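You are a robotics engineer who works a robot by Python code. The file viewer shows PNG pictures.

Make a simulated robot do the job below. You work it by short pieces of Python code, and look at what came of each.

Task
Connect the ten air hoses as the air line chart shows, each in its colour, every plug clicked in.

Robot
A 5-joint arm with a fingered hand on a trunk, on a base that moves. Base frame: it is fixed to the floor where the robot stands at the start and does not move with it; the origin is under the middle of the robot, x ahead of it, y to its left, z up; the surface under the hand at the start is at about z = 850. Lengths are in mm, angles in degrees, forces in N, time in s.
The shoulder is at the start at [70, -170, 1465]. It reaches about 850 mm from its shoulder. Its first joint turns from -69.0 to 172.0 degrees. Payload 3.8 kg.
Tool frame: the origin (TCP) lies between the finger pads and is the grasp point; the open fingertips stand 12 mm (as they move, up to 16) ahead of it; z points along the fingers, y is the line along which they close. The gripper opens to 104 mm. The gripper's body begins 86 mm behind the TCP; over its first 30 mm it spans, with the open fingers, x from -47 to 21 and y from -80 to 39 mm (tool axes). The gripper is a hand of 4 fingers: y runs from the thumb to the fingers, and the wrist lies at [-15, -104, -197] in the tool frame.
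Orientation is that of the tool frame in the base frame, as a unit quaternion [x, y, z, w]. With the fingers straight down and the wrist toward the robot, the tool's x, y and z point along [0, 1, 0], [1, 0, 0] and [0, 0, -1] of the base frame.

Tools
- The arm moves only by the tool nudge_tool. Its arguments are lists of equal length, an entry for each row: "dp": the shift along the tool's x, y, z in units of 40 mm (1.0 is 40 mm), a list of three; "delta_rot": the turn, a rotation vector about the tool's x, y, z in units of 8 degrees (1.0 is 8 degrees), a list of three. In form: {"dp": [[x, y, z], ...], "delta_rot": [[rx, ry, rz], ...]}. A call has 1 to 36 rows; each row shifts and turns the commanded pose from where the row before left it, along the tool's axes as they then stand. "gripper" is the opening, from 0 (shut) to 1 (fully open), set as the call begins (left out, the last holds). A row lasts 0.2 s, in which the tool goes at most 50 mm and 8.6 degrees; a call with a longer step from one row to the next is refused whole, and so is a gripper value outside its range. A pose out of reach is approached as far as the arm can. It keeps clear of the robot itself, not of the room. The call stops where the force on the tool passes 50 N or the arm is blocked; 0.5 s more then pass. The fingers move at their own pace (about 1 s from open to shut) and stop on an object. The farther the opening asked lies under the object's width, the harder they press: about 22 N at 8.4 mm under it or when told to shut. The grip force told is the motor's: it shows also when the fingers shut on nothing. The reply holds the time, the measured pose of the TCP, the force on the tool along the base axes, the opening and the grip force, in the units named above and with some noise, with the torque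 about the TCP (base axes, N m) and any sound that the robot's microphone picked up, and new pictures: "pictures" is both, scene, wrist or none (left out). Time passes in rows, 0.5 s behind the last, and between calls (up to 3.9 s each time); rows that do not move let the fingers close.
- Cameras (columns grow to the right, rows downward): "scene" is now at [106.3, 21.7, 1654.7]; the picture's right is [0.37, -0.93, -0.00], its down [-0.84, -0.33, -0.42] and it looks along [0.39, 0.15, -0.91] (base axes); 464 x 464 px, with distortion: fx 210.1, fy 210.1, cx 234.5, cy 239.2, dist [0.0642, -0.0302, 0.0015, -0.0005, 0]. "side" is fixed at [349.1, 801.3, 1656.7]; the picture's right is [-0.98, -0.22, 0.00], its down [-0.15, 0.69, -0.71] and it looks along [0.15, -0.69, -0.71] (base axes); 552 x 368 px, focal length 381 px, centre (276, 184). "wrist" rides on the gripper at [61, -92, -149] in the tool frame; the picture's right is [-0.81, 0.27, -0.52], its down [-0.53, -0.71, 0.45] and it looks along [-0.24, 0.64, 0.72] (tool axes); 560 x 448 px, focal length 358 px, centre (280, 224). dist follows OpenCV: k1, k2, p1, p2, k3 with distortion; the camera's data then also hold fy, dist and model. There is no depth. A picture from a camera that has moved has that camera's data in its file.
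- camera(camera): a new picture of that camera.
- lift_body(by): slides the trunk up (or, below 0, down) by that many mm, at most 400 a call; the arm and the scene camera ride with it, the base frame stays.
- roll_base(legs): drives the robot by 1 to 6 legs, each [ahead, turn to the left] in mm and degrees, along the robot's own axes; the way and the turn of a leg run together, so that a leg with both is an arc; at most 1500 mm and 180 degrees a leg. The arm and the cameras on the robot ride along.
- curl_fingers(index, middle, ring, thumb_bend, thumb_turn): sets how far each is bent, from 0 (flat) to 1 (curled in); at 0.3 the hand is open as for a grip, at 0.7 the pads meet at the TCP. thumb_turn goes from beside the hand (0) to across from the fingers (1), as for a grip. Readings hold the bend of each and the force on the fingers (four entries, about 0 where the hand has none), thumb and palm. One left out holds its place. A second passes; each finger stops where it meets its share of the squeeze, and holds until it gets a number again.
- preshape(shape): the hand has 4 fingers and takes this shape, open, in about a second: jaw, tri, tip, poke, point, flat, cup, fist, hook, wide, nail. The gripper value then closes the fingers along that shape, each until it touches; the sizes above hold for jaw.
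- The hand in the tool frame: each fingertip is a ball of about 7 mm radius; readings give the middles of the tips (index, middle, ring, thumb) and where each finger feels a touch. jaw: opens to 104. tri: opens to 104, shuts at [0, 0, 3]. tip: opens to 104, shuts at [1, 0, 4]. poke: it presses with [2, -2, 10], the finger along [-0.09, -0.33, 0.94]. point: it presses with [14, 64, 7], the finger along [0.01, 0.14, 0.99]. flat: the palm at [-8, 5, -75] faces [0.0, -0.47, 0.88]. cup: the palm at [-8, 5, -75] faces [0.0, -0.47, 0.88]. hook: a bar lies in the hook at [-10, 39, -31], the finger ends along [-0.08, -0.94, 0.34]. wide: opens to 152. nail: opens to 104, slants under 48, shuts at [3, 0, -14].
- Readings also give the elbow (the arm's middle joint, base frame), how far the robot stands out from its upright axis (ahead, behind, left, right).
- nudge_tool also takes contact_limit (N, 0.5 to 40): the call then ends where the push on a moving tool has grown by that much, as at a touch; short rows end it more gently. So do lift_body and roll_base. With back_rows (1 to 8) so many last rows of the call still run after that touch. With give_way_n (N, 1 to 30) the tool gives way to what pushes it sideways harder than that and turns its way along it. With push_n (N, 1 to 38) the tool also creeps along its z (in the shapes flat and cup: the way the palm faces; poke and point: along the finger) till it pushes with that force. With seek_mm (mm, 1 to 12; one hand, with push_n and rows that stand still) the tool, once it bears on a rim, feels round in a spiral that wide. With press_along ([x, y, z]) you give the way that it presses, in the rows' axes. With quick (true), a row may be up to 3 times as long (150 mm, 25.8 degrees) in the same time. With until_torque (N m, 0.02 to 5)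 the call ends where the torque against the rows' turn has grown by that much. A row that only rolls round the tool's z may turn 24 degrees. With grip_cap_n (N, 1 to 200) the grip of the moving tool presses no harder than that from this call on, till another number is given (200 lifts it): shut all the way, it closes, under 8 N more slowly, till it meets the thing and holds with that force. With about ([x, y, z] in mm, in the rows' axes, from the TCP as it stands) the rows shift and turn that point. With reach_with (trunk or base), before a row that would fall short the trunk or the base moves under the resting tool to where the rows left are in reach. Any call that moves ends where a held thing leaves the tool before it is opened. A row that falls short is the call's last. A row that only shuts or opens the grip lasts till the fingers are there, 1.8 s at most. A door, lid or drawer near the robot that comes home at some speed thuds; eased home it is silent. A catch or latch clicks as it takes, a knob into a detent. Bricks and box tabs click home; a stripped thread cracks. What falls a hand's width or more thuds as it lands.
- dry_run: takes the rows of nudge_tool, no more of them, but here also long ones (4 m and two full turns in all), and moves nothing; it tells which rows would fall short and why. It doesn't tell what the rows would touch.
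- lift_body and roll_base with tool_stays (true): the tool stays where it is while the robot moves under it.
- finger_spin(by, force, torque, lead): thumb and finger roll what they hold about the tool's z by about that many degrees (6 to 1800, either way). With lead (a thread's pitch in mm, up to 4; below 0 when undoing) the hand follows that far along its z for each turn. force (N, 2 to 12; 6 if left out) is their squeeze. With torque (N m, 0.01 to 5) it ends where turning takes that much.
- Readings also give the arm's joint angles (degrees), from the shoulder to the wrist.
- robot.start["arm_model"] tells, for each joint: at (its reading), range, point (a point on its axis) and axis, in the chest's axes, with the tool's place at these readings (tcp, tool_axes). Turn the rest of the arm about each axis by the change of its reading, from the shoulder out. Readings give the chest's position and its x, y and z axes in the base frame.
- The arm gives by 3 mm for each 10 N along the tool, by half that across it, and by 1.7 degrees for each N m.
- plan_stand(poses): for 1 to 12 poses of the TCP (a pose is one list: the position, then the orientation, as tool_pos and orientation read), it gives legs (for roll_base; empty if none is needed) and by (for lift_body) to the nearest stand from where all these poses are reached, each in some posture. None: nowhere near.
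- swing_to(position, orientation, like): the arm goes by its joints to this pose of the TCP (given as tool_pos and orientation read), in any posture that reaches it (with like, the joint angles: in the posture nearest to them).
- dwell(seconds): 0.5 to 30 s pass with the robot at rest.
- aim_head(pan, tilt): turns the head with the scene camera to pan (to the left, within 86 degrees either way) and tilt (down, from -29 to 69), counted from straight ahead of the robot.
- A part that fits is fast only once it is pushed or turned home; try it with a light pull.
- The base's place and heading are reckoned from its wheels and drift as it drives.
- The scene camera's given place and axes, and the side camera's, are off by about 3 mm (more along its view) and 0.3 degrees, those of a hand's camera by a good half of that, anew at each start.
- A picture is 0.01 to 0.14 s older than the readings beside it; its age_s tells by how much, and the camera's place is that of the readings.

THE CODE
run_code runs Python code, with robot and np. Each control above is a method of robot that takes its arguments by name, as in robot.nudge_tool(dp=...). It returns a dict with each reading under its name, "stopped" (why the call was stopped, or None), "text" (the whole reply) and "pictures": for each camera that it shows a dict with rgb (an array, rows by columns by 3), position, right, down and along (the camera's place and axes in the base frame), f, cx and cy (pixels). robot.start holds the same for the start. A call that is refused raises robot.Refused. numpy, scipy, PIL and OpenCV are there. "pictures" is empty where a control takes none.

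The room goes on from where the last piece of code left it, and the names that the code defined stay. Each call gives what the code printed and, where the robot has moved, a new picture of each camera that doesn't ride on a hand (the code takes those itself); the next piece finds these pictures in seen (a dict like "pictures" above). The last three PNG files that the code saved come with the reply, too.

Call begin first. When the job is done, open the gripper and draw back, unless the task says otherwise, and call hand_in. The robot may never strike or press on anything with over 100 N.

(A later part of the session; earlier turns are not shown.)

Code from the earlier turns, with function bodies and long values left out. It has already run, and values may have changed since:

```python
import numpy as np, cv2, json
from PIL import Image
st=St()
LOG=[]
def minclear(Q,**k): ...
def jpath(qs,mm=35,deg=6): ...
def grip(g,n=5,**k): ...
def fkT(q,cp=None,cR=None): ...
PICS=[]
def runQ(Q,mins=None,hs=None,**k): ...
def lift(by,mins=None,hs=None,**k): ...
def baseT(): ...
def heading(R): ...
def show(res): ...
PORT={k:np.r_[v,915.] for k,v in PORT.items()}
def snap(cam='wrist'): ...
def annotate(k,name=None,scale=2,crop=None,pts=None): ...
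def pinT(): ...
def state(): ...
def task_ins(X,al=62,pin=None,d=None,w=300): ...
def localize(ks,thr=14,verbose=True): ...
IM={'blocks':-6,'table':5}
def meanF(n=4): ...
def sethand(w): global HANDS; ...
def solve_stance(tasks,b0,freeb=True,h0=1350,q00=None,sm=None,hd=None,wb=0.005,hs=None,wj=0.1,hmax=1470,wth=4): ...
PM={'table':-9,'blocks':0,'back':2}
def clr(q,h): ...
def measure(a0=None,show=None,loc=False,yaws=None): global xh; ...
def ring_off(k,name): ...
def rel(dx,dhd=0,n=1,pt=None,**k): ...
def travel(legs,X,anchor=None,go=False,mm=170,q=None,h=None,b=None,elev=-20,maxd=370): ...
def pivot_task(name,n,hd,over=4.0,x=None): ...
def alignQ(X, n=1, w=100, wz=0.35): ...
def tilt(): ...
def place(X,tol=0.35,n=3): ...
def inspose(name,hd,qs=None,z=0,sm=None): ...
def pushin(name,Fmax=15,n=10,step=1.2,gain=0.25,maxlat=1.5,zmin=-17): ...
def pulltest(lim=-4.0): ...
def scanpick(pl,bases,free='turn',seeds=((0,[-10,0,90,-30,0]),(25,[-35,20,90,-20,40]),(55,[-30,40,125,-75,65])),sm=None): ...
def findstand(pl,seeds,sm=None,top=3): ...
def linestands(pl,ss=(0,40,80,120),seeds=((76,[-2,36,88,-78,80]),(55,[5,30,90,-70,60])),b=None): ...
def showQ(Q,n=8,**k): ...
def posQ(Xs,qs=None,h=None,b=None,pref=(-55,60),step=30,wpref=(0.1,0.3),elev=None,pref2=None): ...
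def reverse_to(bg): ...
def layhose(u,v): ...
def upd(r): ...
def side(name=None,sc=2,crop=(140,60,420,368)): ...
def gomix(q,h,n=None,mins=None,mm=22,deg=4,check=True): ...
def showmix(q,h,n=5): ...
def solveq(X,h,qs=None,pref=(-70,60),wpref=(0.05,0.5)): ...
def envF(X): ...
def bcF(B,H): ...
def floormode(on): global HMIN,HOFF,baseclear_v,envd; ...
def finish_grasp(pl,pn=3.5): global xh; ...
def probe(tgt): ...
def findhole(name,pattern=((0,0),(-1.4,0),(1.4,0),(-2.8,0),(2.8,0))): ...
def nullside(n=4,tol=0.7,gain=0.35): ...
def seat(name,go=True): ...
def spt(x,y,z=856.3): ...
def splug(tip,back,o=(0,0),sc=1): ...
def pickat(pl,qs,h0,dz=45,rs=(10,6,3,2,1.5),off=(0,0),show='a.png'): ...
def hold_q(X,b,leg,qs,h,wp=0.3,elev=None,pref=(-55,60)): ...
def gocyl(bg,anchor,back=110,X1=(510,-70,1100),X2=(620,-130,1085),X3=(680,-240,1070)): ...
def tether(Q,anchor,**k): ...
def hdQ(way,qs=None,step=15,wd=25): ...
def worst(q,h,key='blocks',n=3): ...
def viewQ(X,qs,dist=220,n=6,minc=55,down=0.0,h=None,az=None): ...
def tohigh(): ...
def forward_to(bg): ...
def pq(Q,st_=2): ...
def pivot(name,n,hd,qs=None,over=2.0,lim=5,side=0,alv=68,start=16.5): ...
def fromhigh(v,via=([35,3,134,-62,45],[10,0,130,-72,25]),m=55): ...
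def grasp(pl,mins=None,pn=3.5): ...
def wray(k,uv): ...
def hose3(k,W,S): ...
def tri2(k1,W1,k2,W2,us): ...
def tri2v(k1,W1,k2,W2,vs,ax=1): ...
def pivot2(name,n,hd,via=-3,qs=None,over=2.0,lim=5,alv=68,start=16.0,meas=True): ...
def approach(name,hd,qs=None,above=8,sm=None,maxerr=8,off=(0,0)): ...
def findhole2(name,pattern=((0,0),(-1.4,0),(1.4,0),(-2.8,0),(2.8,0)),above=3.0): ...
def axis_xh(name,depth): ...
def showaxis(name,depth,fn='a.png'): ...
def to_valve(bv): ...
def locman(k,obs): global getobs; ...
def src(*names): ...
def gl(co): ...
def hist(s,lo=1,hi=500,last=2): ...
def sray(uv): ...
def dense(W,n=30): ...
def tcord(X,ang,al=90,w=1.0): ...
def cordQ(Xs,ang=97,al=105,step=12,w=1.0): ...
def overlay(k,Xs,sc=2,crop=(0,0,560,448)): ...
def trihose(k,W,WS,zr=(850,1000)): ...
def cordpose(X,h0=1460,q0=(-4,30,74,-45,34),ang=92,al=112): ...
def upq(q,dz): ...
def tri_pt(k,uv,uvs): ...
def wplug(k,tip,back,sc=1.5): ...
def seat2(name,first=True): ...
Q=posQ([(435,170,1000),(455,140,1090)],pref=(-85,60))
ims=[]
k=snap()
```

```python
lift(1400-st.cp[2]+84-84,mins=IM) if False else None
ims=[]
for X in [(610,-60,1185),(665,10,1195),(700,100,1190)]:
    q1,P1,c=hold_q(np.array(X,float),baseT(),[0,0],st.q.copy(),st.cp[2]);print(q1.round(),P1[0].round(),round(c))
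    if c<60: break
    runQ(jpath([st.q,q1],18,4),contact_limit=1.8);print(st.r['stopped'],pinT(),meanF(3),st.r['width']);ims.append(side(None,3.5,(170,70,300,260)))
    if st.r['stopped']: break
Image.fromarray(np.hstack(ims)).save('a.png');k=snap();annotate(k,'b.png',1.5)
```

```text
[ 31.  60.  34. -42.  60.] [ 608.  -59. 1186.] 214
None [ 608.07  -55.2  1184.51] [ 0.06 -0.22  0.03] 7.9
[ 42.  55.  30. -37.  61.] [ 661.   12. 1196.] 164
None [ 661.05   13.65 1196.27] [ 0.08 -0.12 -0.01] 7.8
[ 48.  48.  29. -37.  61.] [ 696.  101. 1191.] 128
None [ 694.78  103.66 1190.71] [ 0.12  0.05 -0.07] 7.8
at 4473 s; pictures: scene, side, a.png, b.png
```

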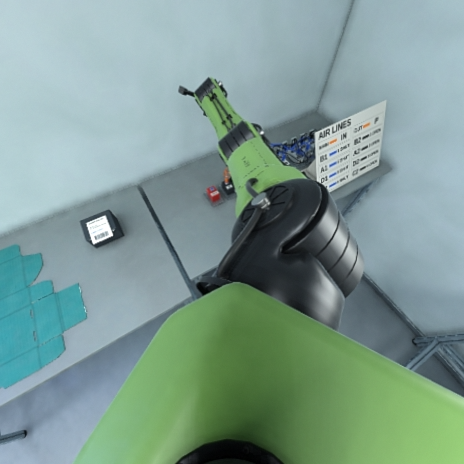

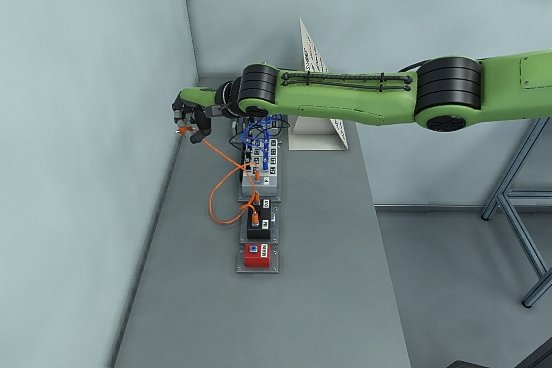

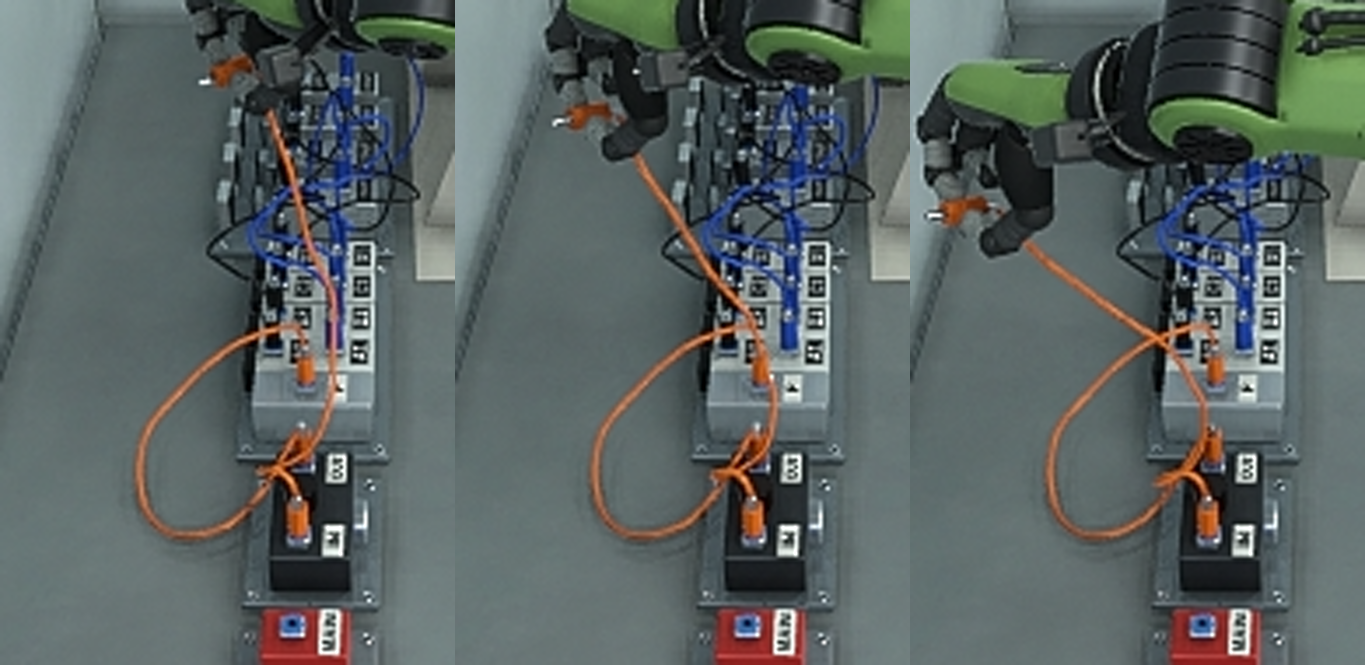

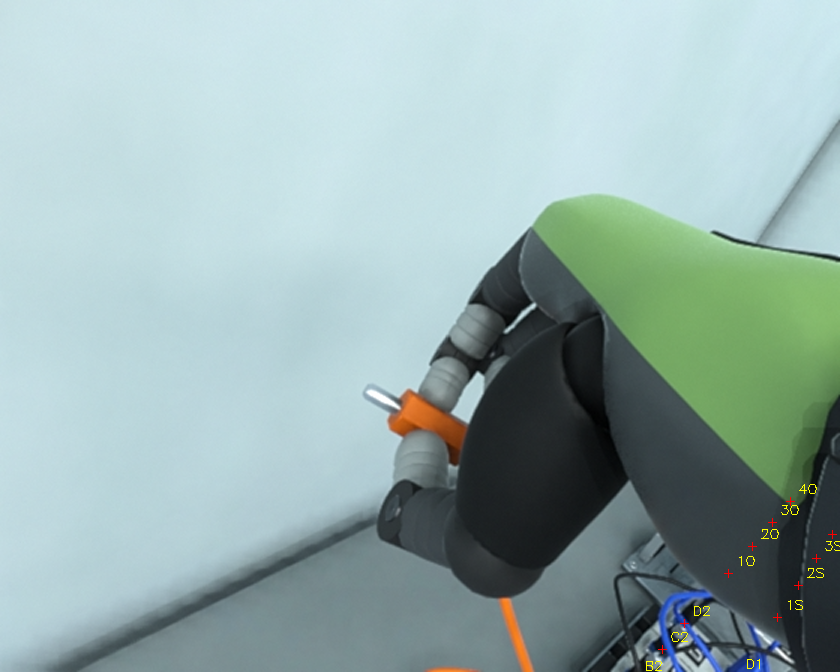

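```python
q_,b_=travel([[0,15.6]],(680,170,1170),anchor='IN')
for X in ([660,190,1040.],[640,190,1020.]):
    r_=solve_stance([task_ins(np.array(X),69)],b_,False,1300,[[-5,70,70,-70,35]],hd=[-44],sm={'blocks':30,'chart':42});o1=r_[1][0];print(o1)
```

```text
[0. 8.] [ 46.  47.  36. -57.  60.] [ 659.  112. 1170.] [ 698.  229. 1170.] clr 118 tether 288 base 49
[0. 8.] [ 44.  55.  30. -59.  60.] [ 659.  112. 1170.] [ 698.  229. 1170.] clr 117 tether 288 base 49
{'q': array([ 22.22,  73.24,  74.75, -77.78,  -9.29]), 'h': np.float64(1128.3467050224453), 'err': np.float64(0.08919026563658759), 'hd': np.float64(-40.09547953030617), 'cl': {'table': 144, 'chart': 405, 'back': 144, 'right': 896, 'blocks': 129}}
{'q': array([ 15.16,  73.97,  78.07, -82.66,  -1.47]), 'h': np.float64(1136.9316516238985), 'err': np.float64(1.2926336112367312e-11), 'hd': np.float64(-44.00000000000152), 'cl': {'table': 145, 'chart': 398, 'back': 162, 'right': 887, 'blocks': 108}}
at 4473 s; pictures: none, as the robot has not moved
```

```python
travel([[0,15.6]],(675,170,1165),anchor='IN',go=True);print(meanF(3))
side('a.png',3.5,(150,110,330,330))
r_=solve_stance([task_ins(np.array([650,195,1030.]),69)],baseT(),False,1300,[[5,70,70,-75,15]],hd=[-40],sm={'blocks':30,'chart':42});o1=r_[1][0];print(o1);showmix(o1['q'],o1['h'],6)
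```

```text
base [-172.89  459.39   46.44] {'pin': [689.6, 236.4, 1161.5], 'elev': -26, 'azim': 39, 'hd': -46} [7.7, 7.7] 7.7
[-0.02 -0.19 -0.07]
{'q': array([  6.77,  73.03,  77.19, -75.63,   5.46]), 'h': np.float64(1201.517700064162), 'err': np.float64(1.5313257145184317e-11), 'hd': np.float64(-39.99999999999584), 'cl': {'table': 155, 'chart': 402, 'back': 154, 'right': 883, 'blocks': 121}}
[ 44.  54.  30. -62.  60.] 1483 [ 689.  237. 1162.] -46 [302, 488, 125, 919, 263]
[ 38.  57.  38. -64.  51.] 1436 [ 685.  208. 1139.] -47 [278, 467, 125, 900, 233]
[ 32.  60.  46. -66.  42.] 1389 [ 679.  187. 1118.] -47 [257, 455, 127, 888, 201]
[ 25.  63.  54. -69.  33.] 1342 [ 672.  175. 1099.] -47 [237, 452, 131, 886, 175]
[ 19.  67.  62. -71.  24.] 1295 [ 664.  173. 1079.] -45 [217, 440, 138, 895, 152]
[ 13.  70.  69. -73.  15.] 1248 [ 655.  179. 1056.] -43 [196, 419, 147, 895, 133]
[  7.  73.  77. -76.   5.] 1202 [ 644.  193. 1030.] -40 [154, 402, 160, 881, 118]
at 4479 s; pictures: scene, side, a.png
```

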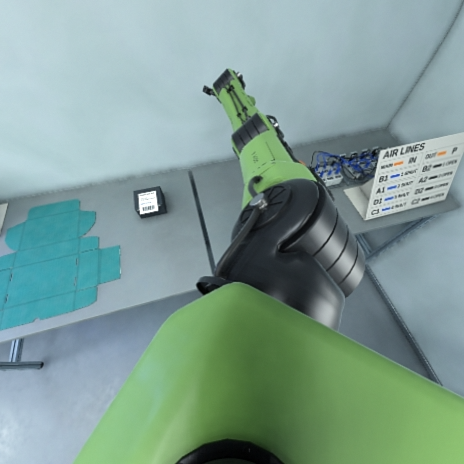

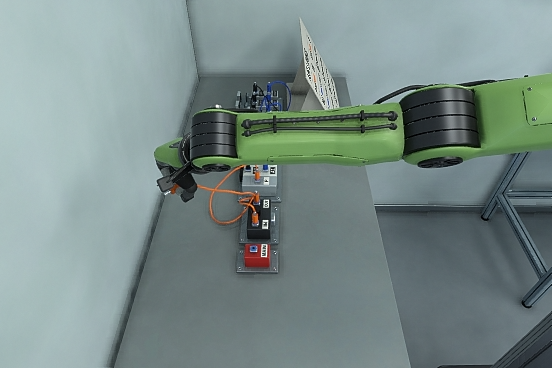

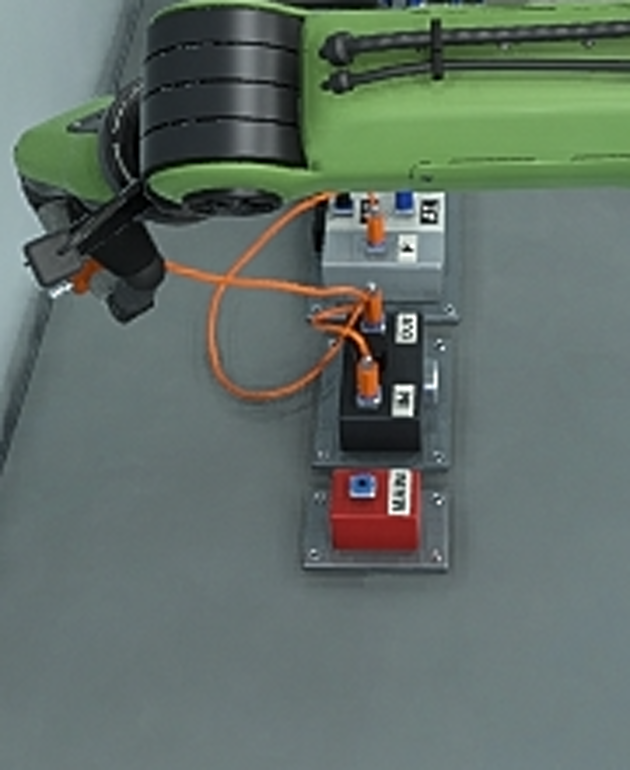

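```python
gomix(o1['q'],o1['h'],n=6);print(meanF(3))
k,im=measure(a0=[85,95],yaws=[-4,1],show='c.png');localize([k]);annotate(k,'b.png',1.5);side('a.png',4,(180,140,340,330));state()
res=solve_stance([pivot_task('MAIN',(0,1),-44)],baseT(),False,1240,[[-21,74,88,-83,33]],hd=[-44],sm={'blocks':8,'chart':42});show(res);o=res[1][0];showmix(o['q'],o['h']+65,3)
```

```text
[-0.12 -0.09 -0.35]
  xh [  2.15  -1.31 -12.21   3.98  83.95   6.52] inl 0.86 132 [-0.01 -0.01] tip [26.95  0.43 -9.58]
localize: too few 0
  pin [ 644.96  192.51 1026.34] F [-0.3, -0.4, 0.0] [0.12, -0.45, -0.24] w 7.9 ff 9.5 [8.2, 0.0, 0.0, 0.0, 8.2, 0.0] tips [[2.2, 9.2, -14.6], [3.2, -12.6, -14.3]] touch [[3.6, 5.3, -13.8], None, None, [4.0, -7.3, -14.1]] h 1200.6
base [-172.89  459.39   46.44] cost 0.0 [ 44.11 859.39 361.01 804.77 385.  ]
    q [-21.  74.  88. -82.  33.] h 1218 err 0.0 hd -44 [53, 381, 237, 848, 11]
[  6.  73.  77. -76.   6.] 1200 [ 645.  193. 1026.] -40 [151, 400, 159, 880, 116]
[ -3.  73.  81. -78.  15.] 1228 [ 621.  190. 1013.] -41 [138, 396, 182, 868, 97]
[-12.  74.  84. -80.  24.] 1255 [ 593.  184. 1002.] -43 [127, 394, 210, 856, 83]
[-21.  74.  88. -82.  33.] 1283 [561. 174. 993.] -44 [118, 394, 242, 845, 70]
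at 4495 s; pictures: scene, side, c.png, b.png, a.png
```

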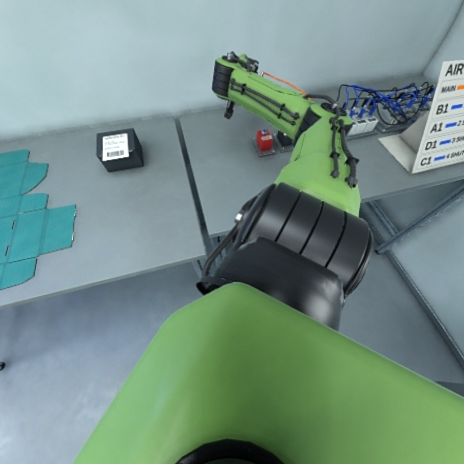

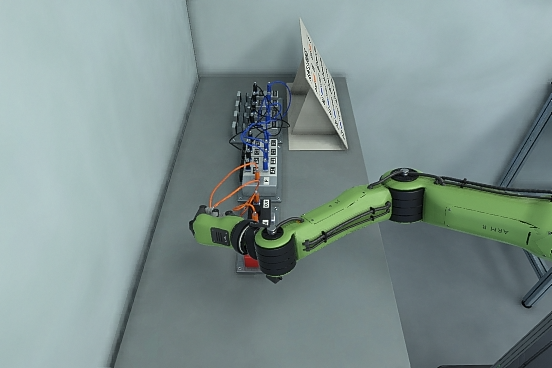

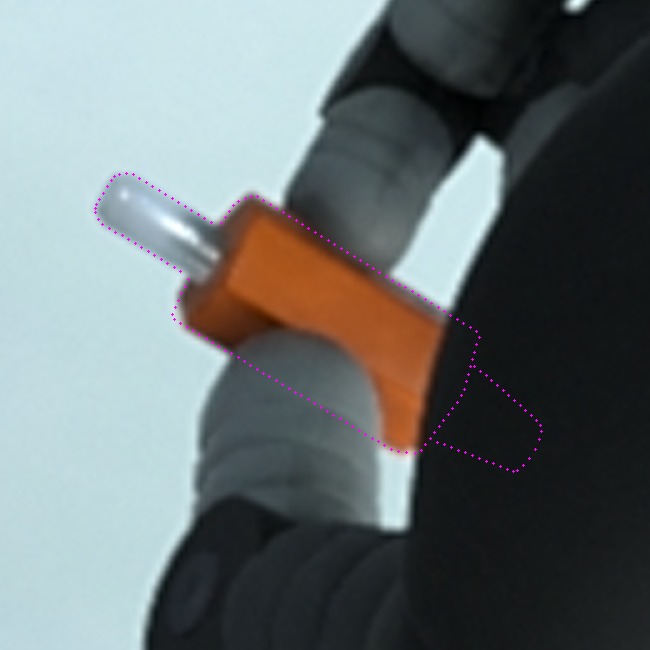

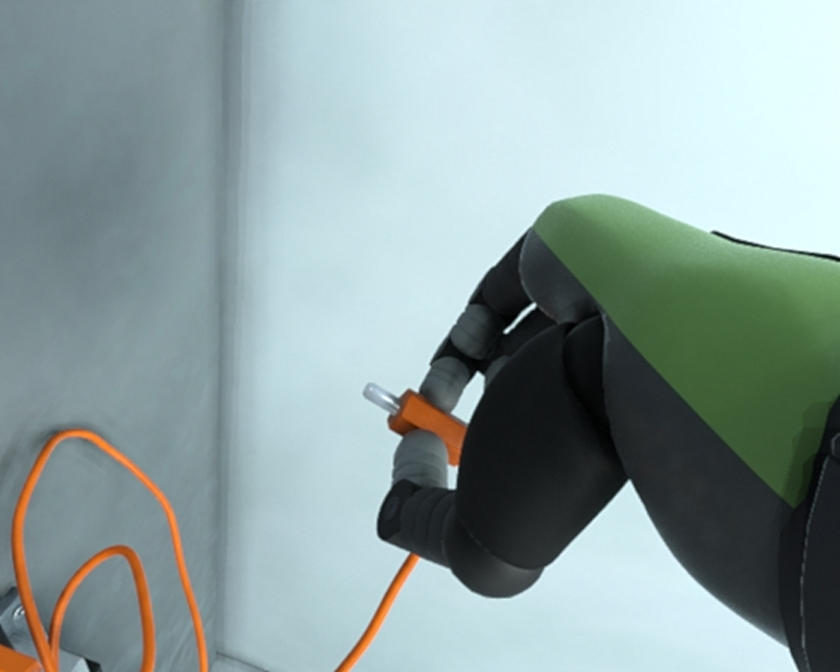

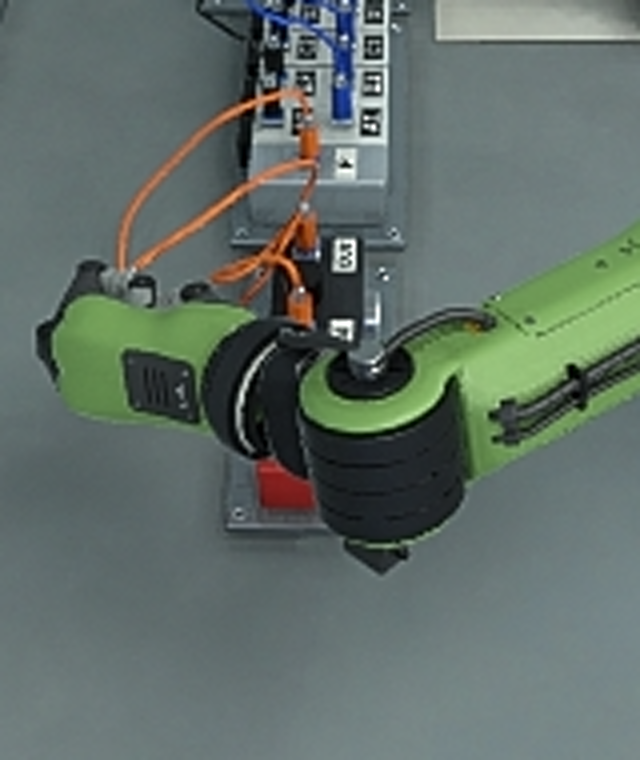

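```python
gomix(o['q'],o['h']+65,n=3);print(meanF(3))
k,im=measure(a0=[85,95],yaws=[-4,1],show='c.png');localize([k]);print(baseT());annotate(k,'b.png',1.5);side('a.png',4,(180,140,340,330));state()
```

```text
[-0.13 -0.2  -0.33]
  xh [  2.33  -1.13 -12.29   4.51  83.68   7.42] inl 0.82 135 [-0.01 -0.05] tip [27.1   0.83 -9.55]
localize: too few 1
[-172.89  459.39   46.44]
  pin [561.15 174.4  991.72] F [-0.1, -0.1, -0.4] [-0.1, 0.34, -0.12] w 7.9 ff 9.9 [8.1, 0.0, 0.1, 0.1, 8.2, 0.0] tips [[2.2, 9.2, -14.6], [3.2, -12.6, -14.3]] touch [[2.4, 5.7, -15.3], None, None, [2.6, -8.3, -14.1]] h 1281.9
at 4503 s; pictures: scene, side, c.png, b.png, a.png
```

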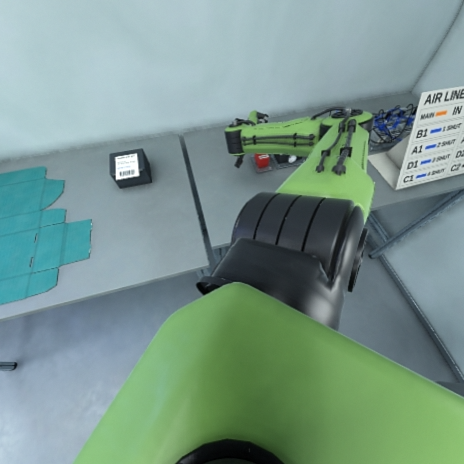

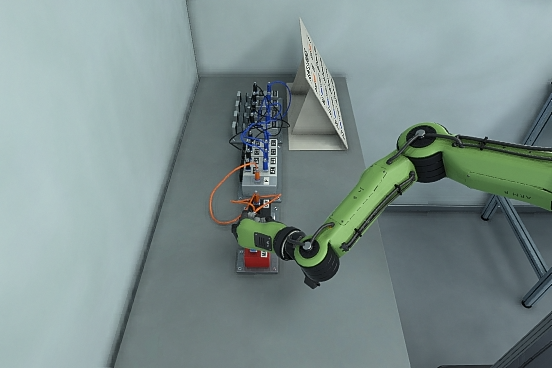

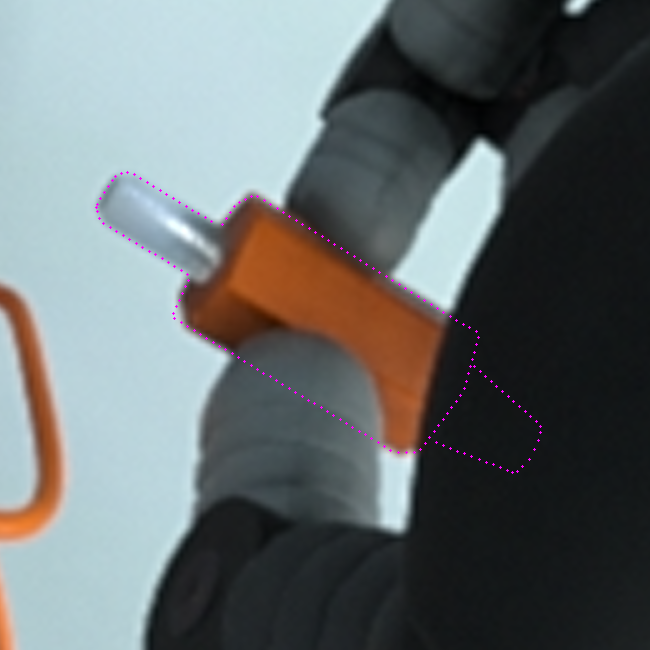

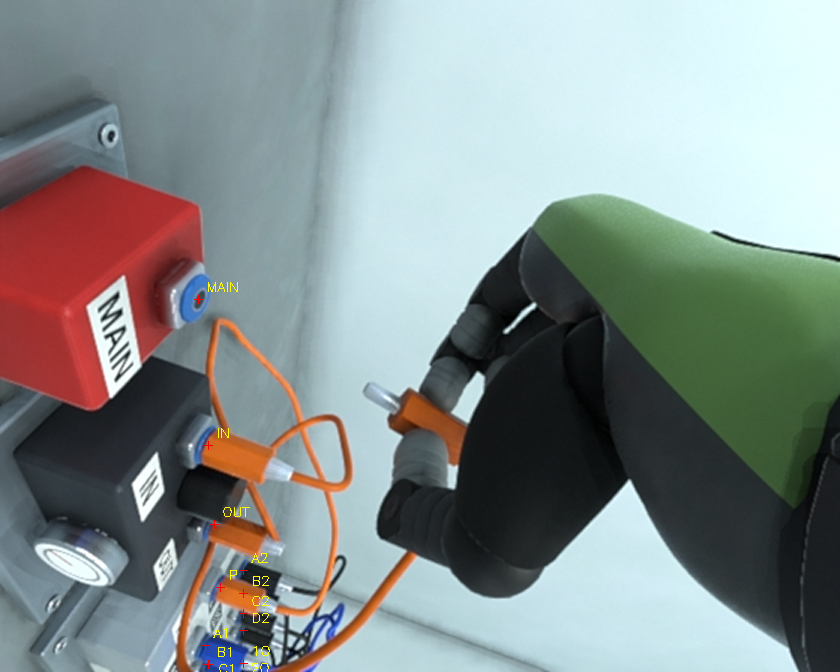

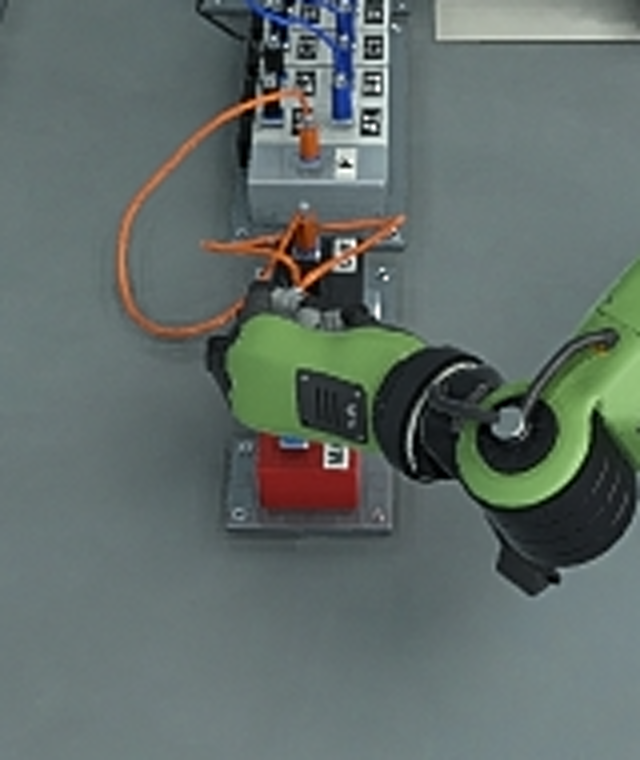

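```python
rel([25,10,-12],n=3);meanF(3);k2=snap();print(localize([k,k2]),PICS[k]['obs'],PICS[k2]['obs']);print(baseT());print(ring_off(k,'MAIN'),ring_off(k2,'MAIN'))
Image.fromarray(np.hstack([annotate(k,None,4,(80,150,200,330)),annotate(k2,None,4,(40,170,200,350))])).save('a.png')
rel([-25,-10,0],n=3)
```

```text
localize n 2 shift [-0.01  0.07 -0.   -0.15] rms 0.46 dz -0.98
[-0.01  0.07 -0.   -0.15] [('MAIN', array([133.23, 199.82]))] [('MAIN', array([131.1 , 259.76]))]
[-172.9   459.46   46.44]
  rings 1 [0.03 0.03 0.  ]
  rings 1 [-0.14 -0.1   0.  ]
[0.03 0.03 0.  ] [-0.14 -0.1   0.  ]
at 4506 s; pictures: scene, side, a.png
```

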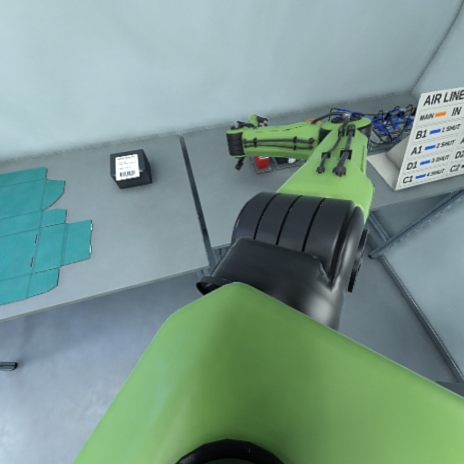

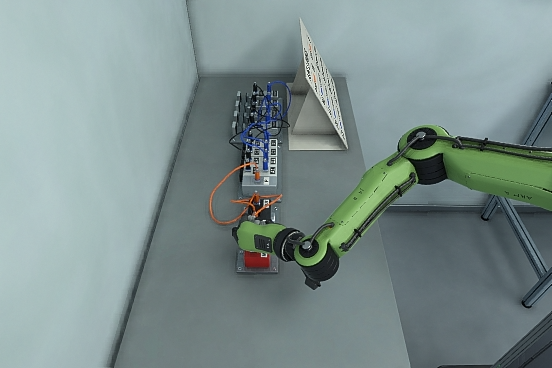

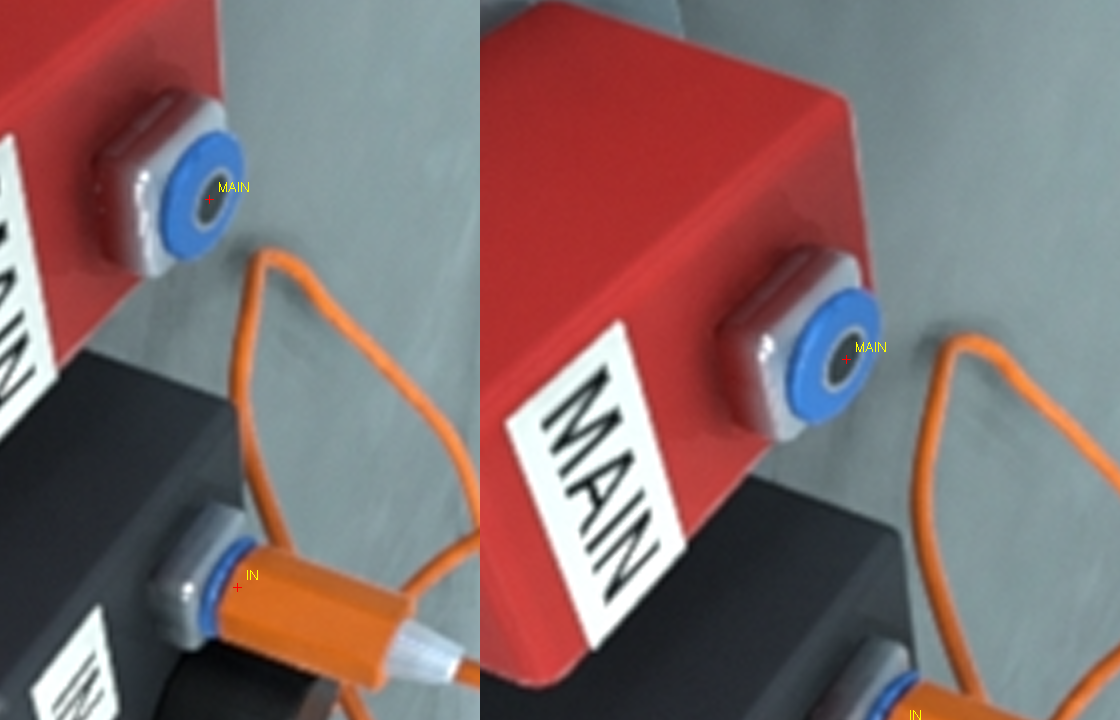

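```python
xh=np.array([2.0,-1.2,-12.2,-1.0,91.,5.])
pivot('MAIN',(0,1),-44,over=4.0,start=18.0)
k=snap();annotate(k,'b.png',1.5)
```

```text
pivot [-21.  74.  87. -82.  33.] 1224 0.0 -44 L [-0.12  0.99  0.  ] {'table': 56, 'chart': 382, 'back': 237, 'right': 849, 'blocks': 11}
  xh [  2.16  -1.06 -12.18   4.59  83.71   6.72] inl 0.82 132 [-0.   -0.07] tip [26.93  0.94 -9.45]
localize: too few 0
  tip [  0.09 -18.73  -7.59]
  F [-0.57 -1.86  0.14] short -0.019311728782611226
  xh [  1.73  -1.14 -12.9   -1.58  69.23   9.51] inl 0.96 134 [-0.01  0.06] tip [25.09 -1.83 -4.04]
  pin [563.53 174.92 947.66] F [0.1, 0.8, 0.4] [0.28, -0.04, -0.76] w 7.4 ff 9.0 [8.0, 0.1, 0.0, 0.1, 7.9, 0.0] tips [[2.2, 9.2, -14.6], [3.1, -13.1, -15.4]] touch [[4.2, 6.4, -14.4], None, None, [3.0, -8.2, -14.7]] h 1238.9
at 4519 s; pictures: scene, side, a.png, b.png
```

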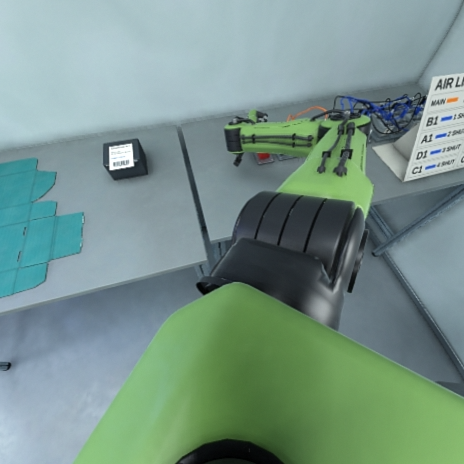

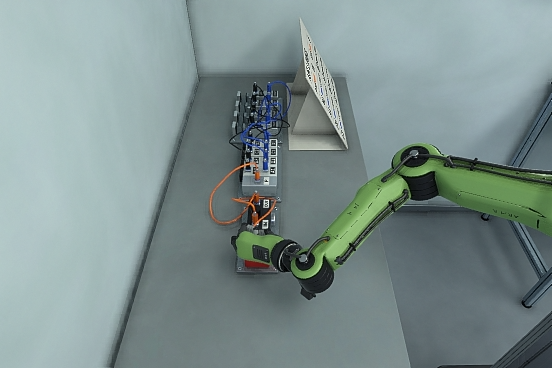

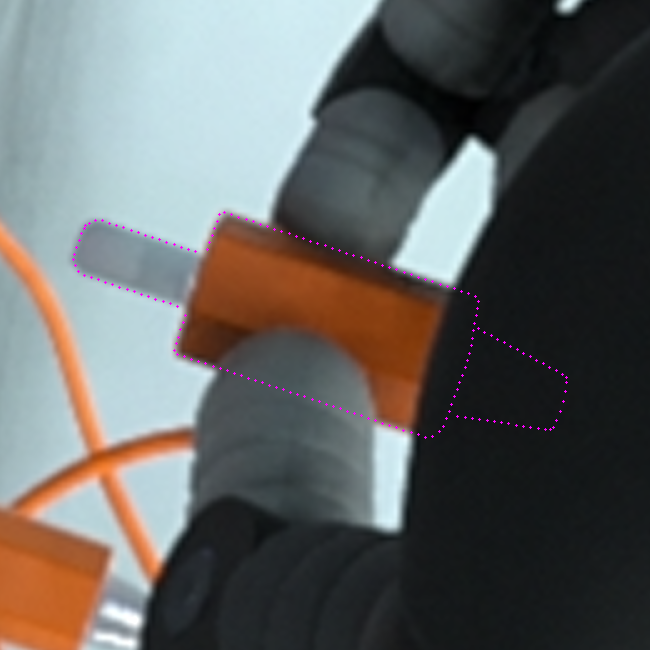

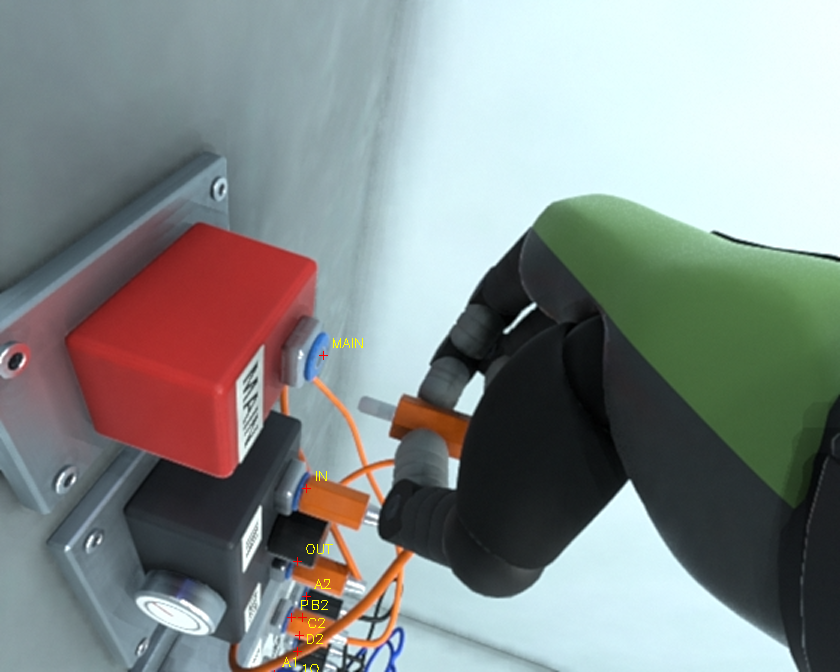

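```python
approach('MAIN',-44)
print(findhole('MAIN'));state();print(worst(st.q,st.cp[2]-10),clr(st.q,st.cp[2]-10))
k=snap();Image.fromarray(annotate(k,None,5,(180,190,330,330))).save('a.png')
```

```text
inspose [-20.  75.  91. -86.  34.] 1207 0.0 -44 {'table': 55, 'chart': 380, 'back': 237, 'right': 850, 'blocks': 16}
  xh [  1.75  -1.18 -12.97  -1.61  69.53   9.03] inl 0.92 135 [-0.01  0.07] tip [25.16 -1.88 -4.23]
  rings 2 [-1.39 -0.04  0.  ]
  xh [  1.76  -1.2  -13.01  -1.43  69.25   9.18] inl 0.91 135 [-0.01  0.07] tip [25.13 -1.83 -4.16]
  rings 2 [-1.41 -0.07  0.  ]
 try 0 0 resid [-0.38  0.18] z -3.5 True
(True, array([562.85, 187.76, 909.47]))
  pin [565.11 188.87 930.59] F [0.6, 0.8, -1.1] None w 7.9 ff 10.0 [8.3, 0.0, 0.0, 0.0, 7.6, 0.0] tips [[2.2, 9.2, -14.6], [3.1, -13.1, -15.4]] touch [[4.3, 5.7, -13.6], None, None, [3.4, -7.4, -15.0]] h 1211.6
[(4, 3.9, [553.0, 188.0, 922.0], 8.5), (0, 4.7, [577.0, 190.0, 921.0], 7.5), (1, 13.5, [589.0, 198.0, 924.0], 8.0)] {'table': 48, 'chart': 379, 'back': 238, 'right': 849, 'blocks': 4}
at 4525 s; pictures: scene, side, a.png
```

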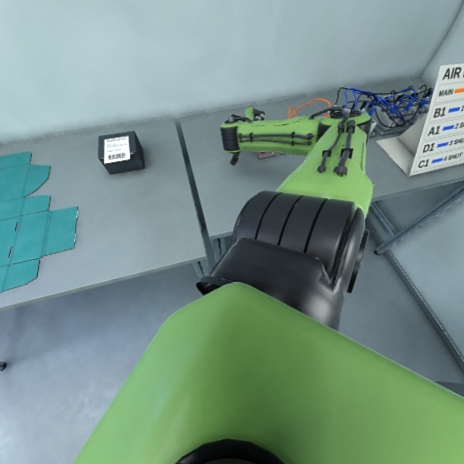

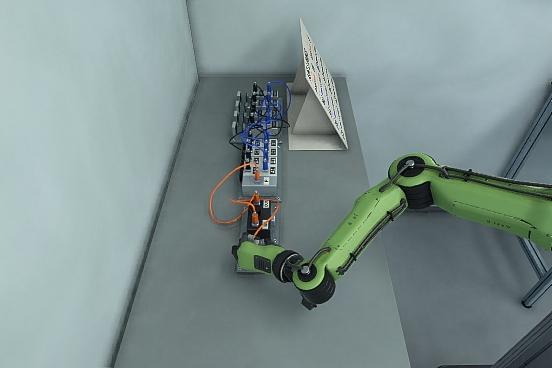

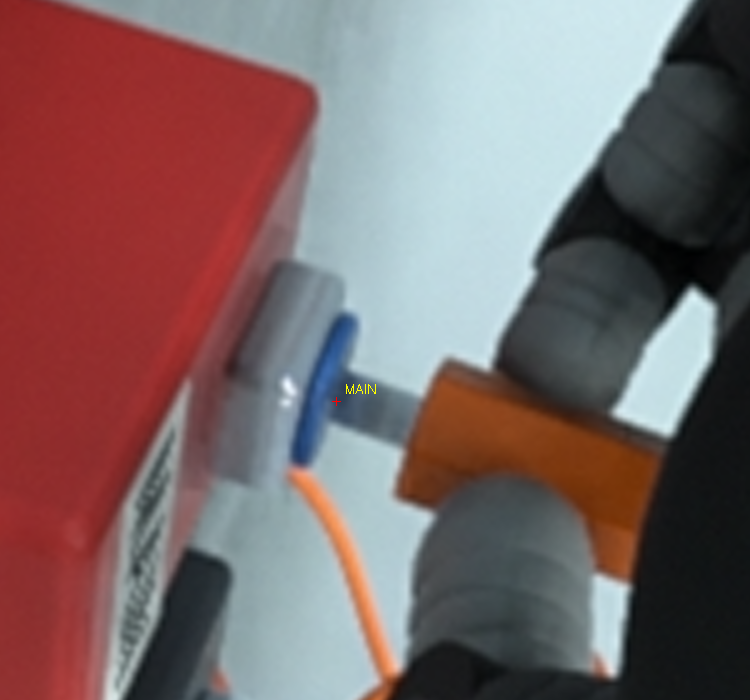

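```python
ok=seat2('MAIN');print(ok);state();print(worst(st.q,st.cp[2]))
```

```text
[-0.36 -0.09 -3.8 ] [ 0.49 -0.34  2.27] [11.7, 11.4] 7.6 [3.8, 6.6, -13.1] [3.5, -6.9, -12.4] 
   [-0.96 -0.63 -4.95] [0.27 0.12 3.32] [11.8, 11.6] 7.6 [4.3, 5.9, -12.5] [4.2, -6.7, -12.5] 
   [-0.73 -0.55 -6.93] [ 0.59 -0.1   3.78] [12.1, 11.8] 7.5 [4.1, 6.3, -13.2] [4.5, -7.6, -13.1] 
   [-0.26 -0.19 -7.36] [-0.09 -0.52  4.55] [11.9, 12.4] 7.5 [3.8, 6.6, -12.8] [3.7, -8.1, -12.6] 
   [-1.18 -0.07 -7.59] [ 0.79 -0.33  5.79] [12.0, 11.5] 7.6 [4.2, 5.6, -12.9] [4.4, -6.8, -14.0] 
   [-1.57  1.78 -7.18] [ 0.07 -1.36  7.9 ] [11.4, 11.8] 7.6 [4.2, 5.9, -12.9] [3.6, -7.6, -13.1] 
  null [-0.56  0.27  4.57] [562.78 191.39 924.97]
   [-1.84  1.28 -8.94] [-0.52 -0.22  6.3 ] [13.8, 14.4] 7.2 [3.4, 4.8, -12.1] [3.3, -8.2, -12.2] 
   [-1.85  1.02 -8.92] [-0.13 -0.44  9.08] [14.3, 14.4] 7.3 [2.8, 4.8, -11.8] [3.2, -8.3, -12.9] 
   [ -2.27   0.49 -14.29] [3.47 0.05 4.82] [16.1, 14.9] 7.6 [4.1, 6.2, -12.3] [1.0, -7.1, -13.7] 
   [ -1.34   0.71 -14.33] [1.18 0.61 3.56] [16.5, 14.6] 7.3 [4.0, 5.7, -12.3] [-0.8, -6.4, -13.9] 
   [ -0.3    0.72 -15.59] [2.27 0.85 2.99] [16.2, 13.8] 7.3 [3.8, 6.0, -11.7] [-1.3, -6.9, -14.1] 
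   [ -0.41   1.25 -15.34] [ 1.26 -0.26  5.07] [16.0, 14.5] 7.3 [4.6, 5.2, -11.9] [-2.4, -6.4, -15.1] 
   [ -0.15   1.73 -17.  ] [ 0.91 -1.    7.17] [15.8, 15.0] 7.3 [3.8, 6.2, -11.9] [-1.4, -6.3, -15.3] 
   [  0.18   1.68 -16.93] [ 0.22 -0.69  9.72] [15.7, 15.3] 7.3 [3.8, 5.7, -12.2] [-1.9, -6.8, -15.6] 
  null [ 0.14 -0.14  6.73] [564.66 191.15 916.71]
   [  0.14   1.78 -17.1 ] [ 0.53 -0.58  8.57] [15.5, 15.5] 7.3 [4.6, 4.8, -11.6] [-2.0, -6.6, -15.6] 
   [ -0.41   0.42 -18.15] [ 0.35 -0.87 10.07] [15.5, 15.6] 7.3 [3.5, 5.1, -11.9] [-2.4, -6.8, -16.6] 
   [ -0.62   0.77 -19.24] [ 0.21 -1.55 12.58] [15.6, 15.9] 7.3 [3.6, 4.3, -10.9] [-2.5, -7.2, -16.7] 
   [ -0.43   1.92 -18.49] [ 0.21 -0.76 13.05] [15.5, 16.0] 7.5 [3.7, 4.7, -11.2] [-3.4, -6.3, -15.6] 
   [ -0.58   1.9  -19.45] [ 0.09 -0.59 13.83] [16.3, 16.0] 7.5 [4.4, 4.8, -12.8] [-4.3, -6.8, -16.2] 
   [ -0.02   1.53 -19.2 ] [-2.09 -0.75 16.53] [16.1, 18.0] 7.6 [4.2, 4.9, -12.1] [-5.4, -6.3, -16.4] 
  null [ 0.23 -0.6  13.49] [566.11 191.11 915.65]
   [  1.5    1.58 -18.36] [ 0.48 -0.78 14.99] [17.5, 16.1] 7.6 [4.7, 5.2, -10.6] [-3.5, -7.0, -15.4] 
False
  pin [567.35 189.22 915.74] F [0.6, -1.2, 15.7] [0.94, -0.92, 15.43] w 7.6 ff 16.1 [17.6, 0.0, 0.0, 0.0, 16.3, 0.0] tips [[4.0, 9.8, -13.3], [-3.6, -11.6, -16.8]] touch [[4.9, 5.0, -11.1], None, None, [-4.2, -6.7, -16.2]] h 1212.0
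[(4, -1.0, [556.0, 188.0, 917.0], 8.5), (0, 1.9, [579.0, 190.0, 917.0], 7.5), (5, 9.4, [538.0, 192.0, 920.0], 11.0)]
at 4562 s; pictures: scene, side, a.png
```

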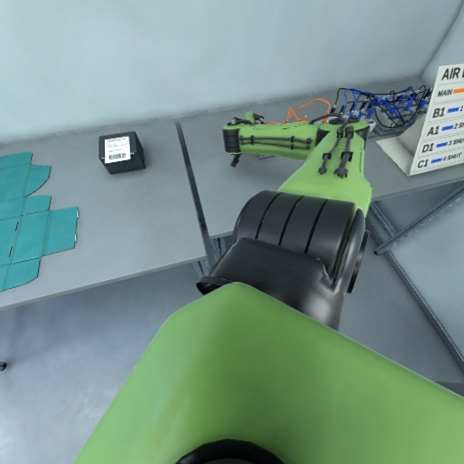

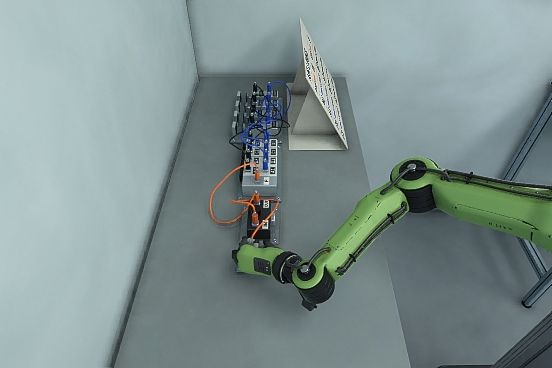

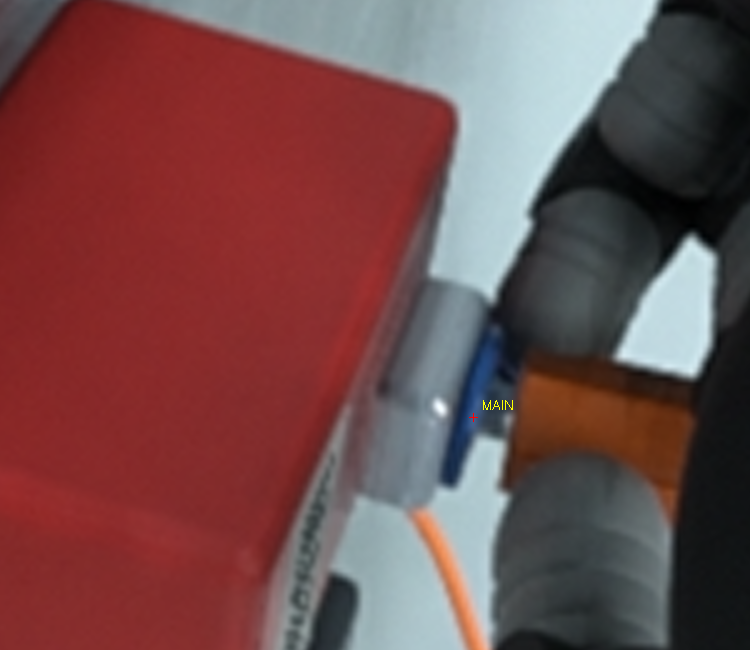

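```python
for i in range(6):
    rel([0,0,1.2]);F=meanF(3);print(F,pinT(),st.tips[[0,3]].tolist())
    if F[2]<2.5: break
nullside()
k=snap();Image.fromarray(annotate(k,None,6,(200,200,330,330))).save('a.png');state()
print([(l['time_s'],l['heard']) for l in LOG[-120:] if l.get('heard')])
```

```text
[-1.79 -0.11 12.93] [566.9  189.27 915.01] [[4.0, 9.8, -13.3], [-3.6, -11.8, -15.9]]
[0.96 0.68 8.12] [565.85 188.48 914.18] [[4.0, 9.8, -13.3], [-3.6, -11.8, -15.9]]
[2.07 1.98 7.17] [565.69 187.85 914.03] [[4.0, 9.8, -13.3], [-3.6, -11.8, -15.9]]
[2.58 2.36 5.11] [566.11 189.17 914.87] [[4.0, 9.8, -13.3], [-3.6, -11.8, -15.9]]
[1.36 1.42 3.72] [565.71 188.11 915.95] [[4.0, 9.8, -13.3], [-3.4, -12.0, -16.6]]
[1.47 2.72 1.44] [565.62 188.04 915.79] [[4.0, 9.8, -13.3], [-3.4, -12.0, -16.6]]
  null [0.27 0.23 2.63] [564.75 189.66 916.39]
  pin [565.89 188.16 916.44] F [-0.6, 0.3, 3.4] [0.66, 0.29, 2.41] w 7.0 ff 15.9 [16.4, 0.0, 0.0, 0.0, 15.3, 0.0] tips [[4.0, 9.8, -13.3], [-3.4, -12.0, -16.6]] touch [[4.5, 4.5, -12.3], None, None, [-3.7, -6.8, -16.3]] h 1211.3
[]
at 4572 s; pictures: scene, side, a.png
```

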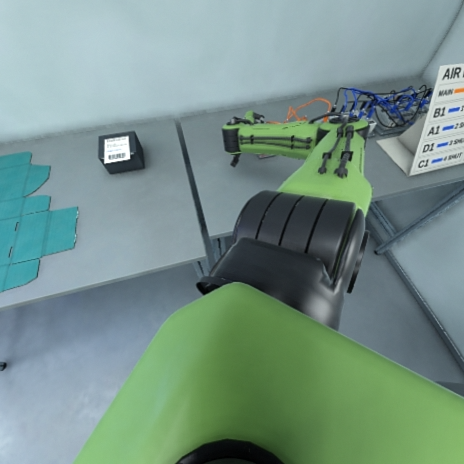

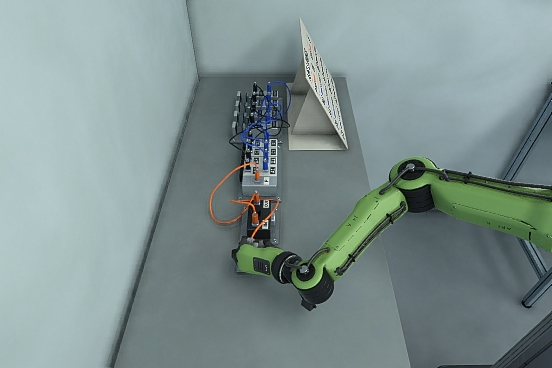

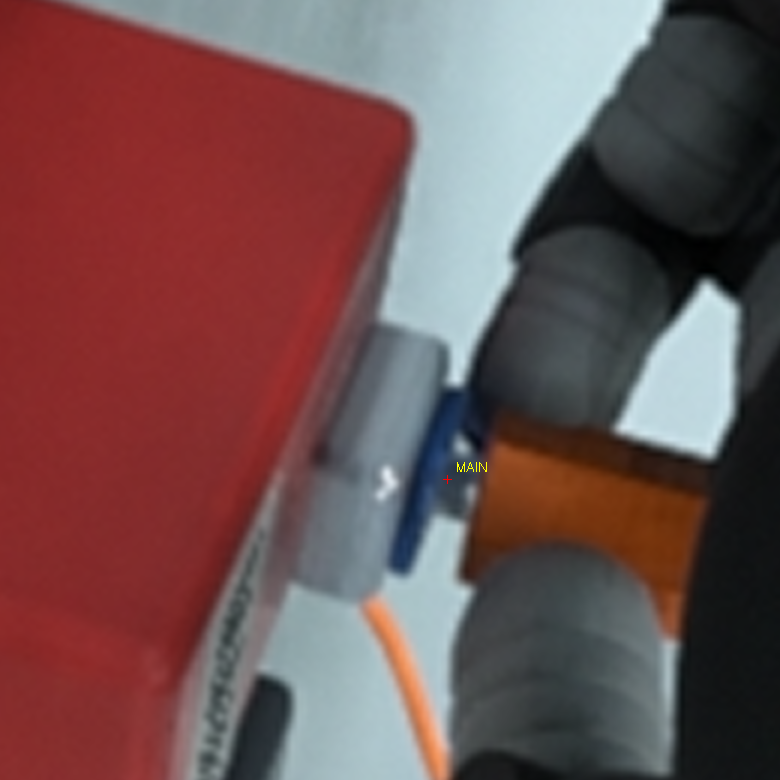

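```python
print(src('grip'))
rel([0,0,1.0]);print(meanF(3))
grip(0.18,5);sethand(19);print(meanF(3));state()
k=snap();im1=annotate(k,None,5,(200,200,330,330))
rel([0,0,5],n=3);print(meanF(3));rel([0,0,6],n=3);print(meanF(3));state()
k=snap();im2=annotate(k,None,5,(200,200,330,330));Image.fromarray(np.hstack([im1,im2])).save('a.png')
```

```text
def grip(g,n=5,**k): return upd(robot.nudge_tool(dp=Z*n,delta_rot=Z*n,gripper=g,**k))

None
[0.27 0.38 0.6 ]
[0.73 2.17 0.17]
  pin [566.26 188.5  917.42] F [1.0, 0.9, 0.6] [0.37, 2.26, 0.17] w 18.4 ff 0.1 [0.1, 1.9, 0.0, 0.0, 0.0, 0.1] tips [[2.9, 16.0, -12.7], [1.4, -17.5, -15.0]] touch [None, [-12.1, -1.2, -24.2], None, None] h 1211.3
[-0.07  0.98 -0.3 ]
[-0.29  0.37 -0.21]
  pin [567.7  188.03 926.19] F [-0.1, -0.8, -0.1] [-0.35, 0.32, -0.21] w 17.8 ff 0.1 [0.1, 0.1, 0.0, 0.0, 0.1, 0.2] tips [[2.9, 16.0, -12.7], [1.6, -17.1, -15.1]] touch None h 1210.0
at 4580 s; pictures: scene, side, a.png
```

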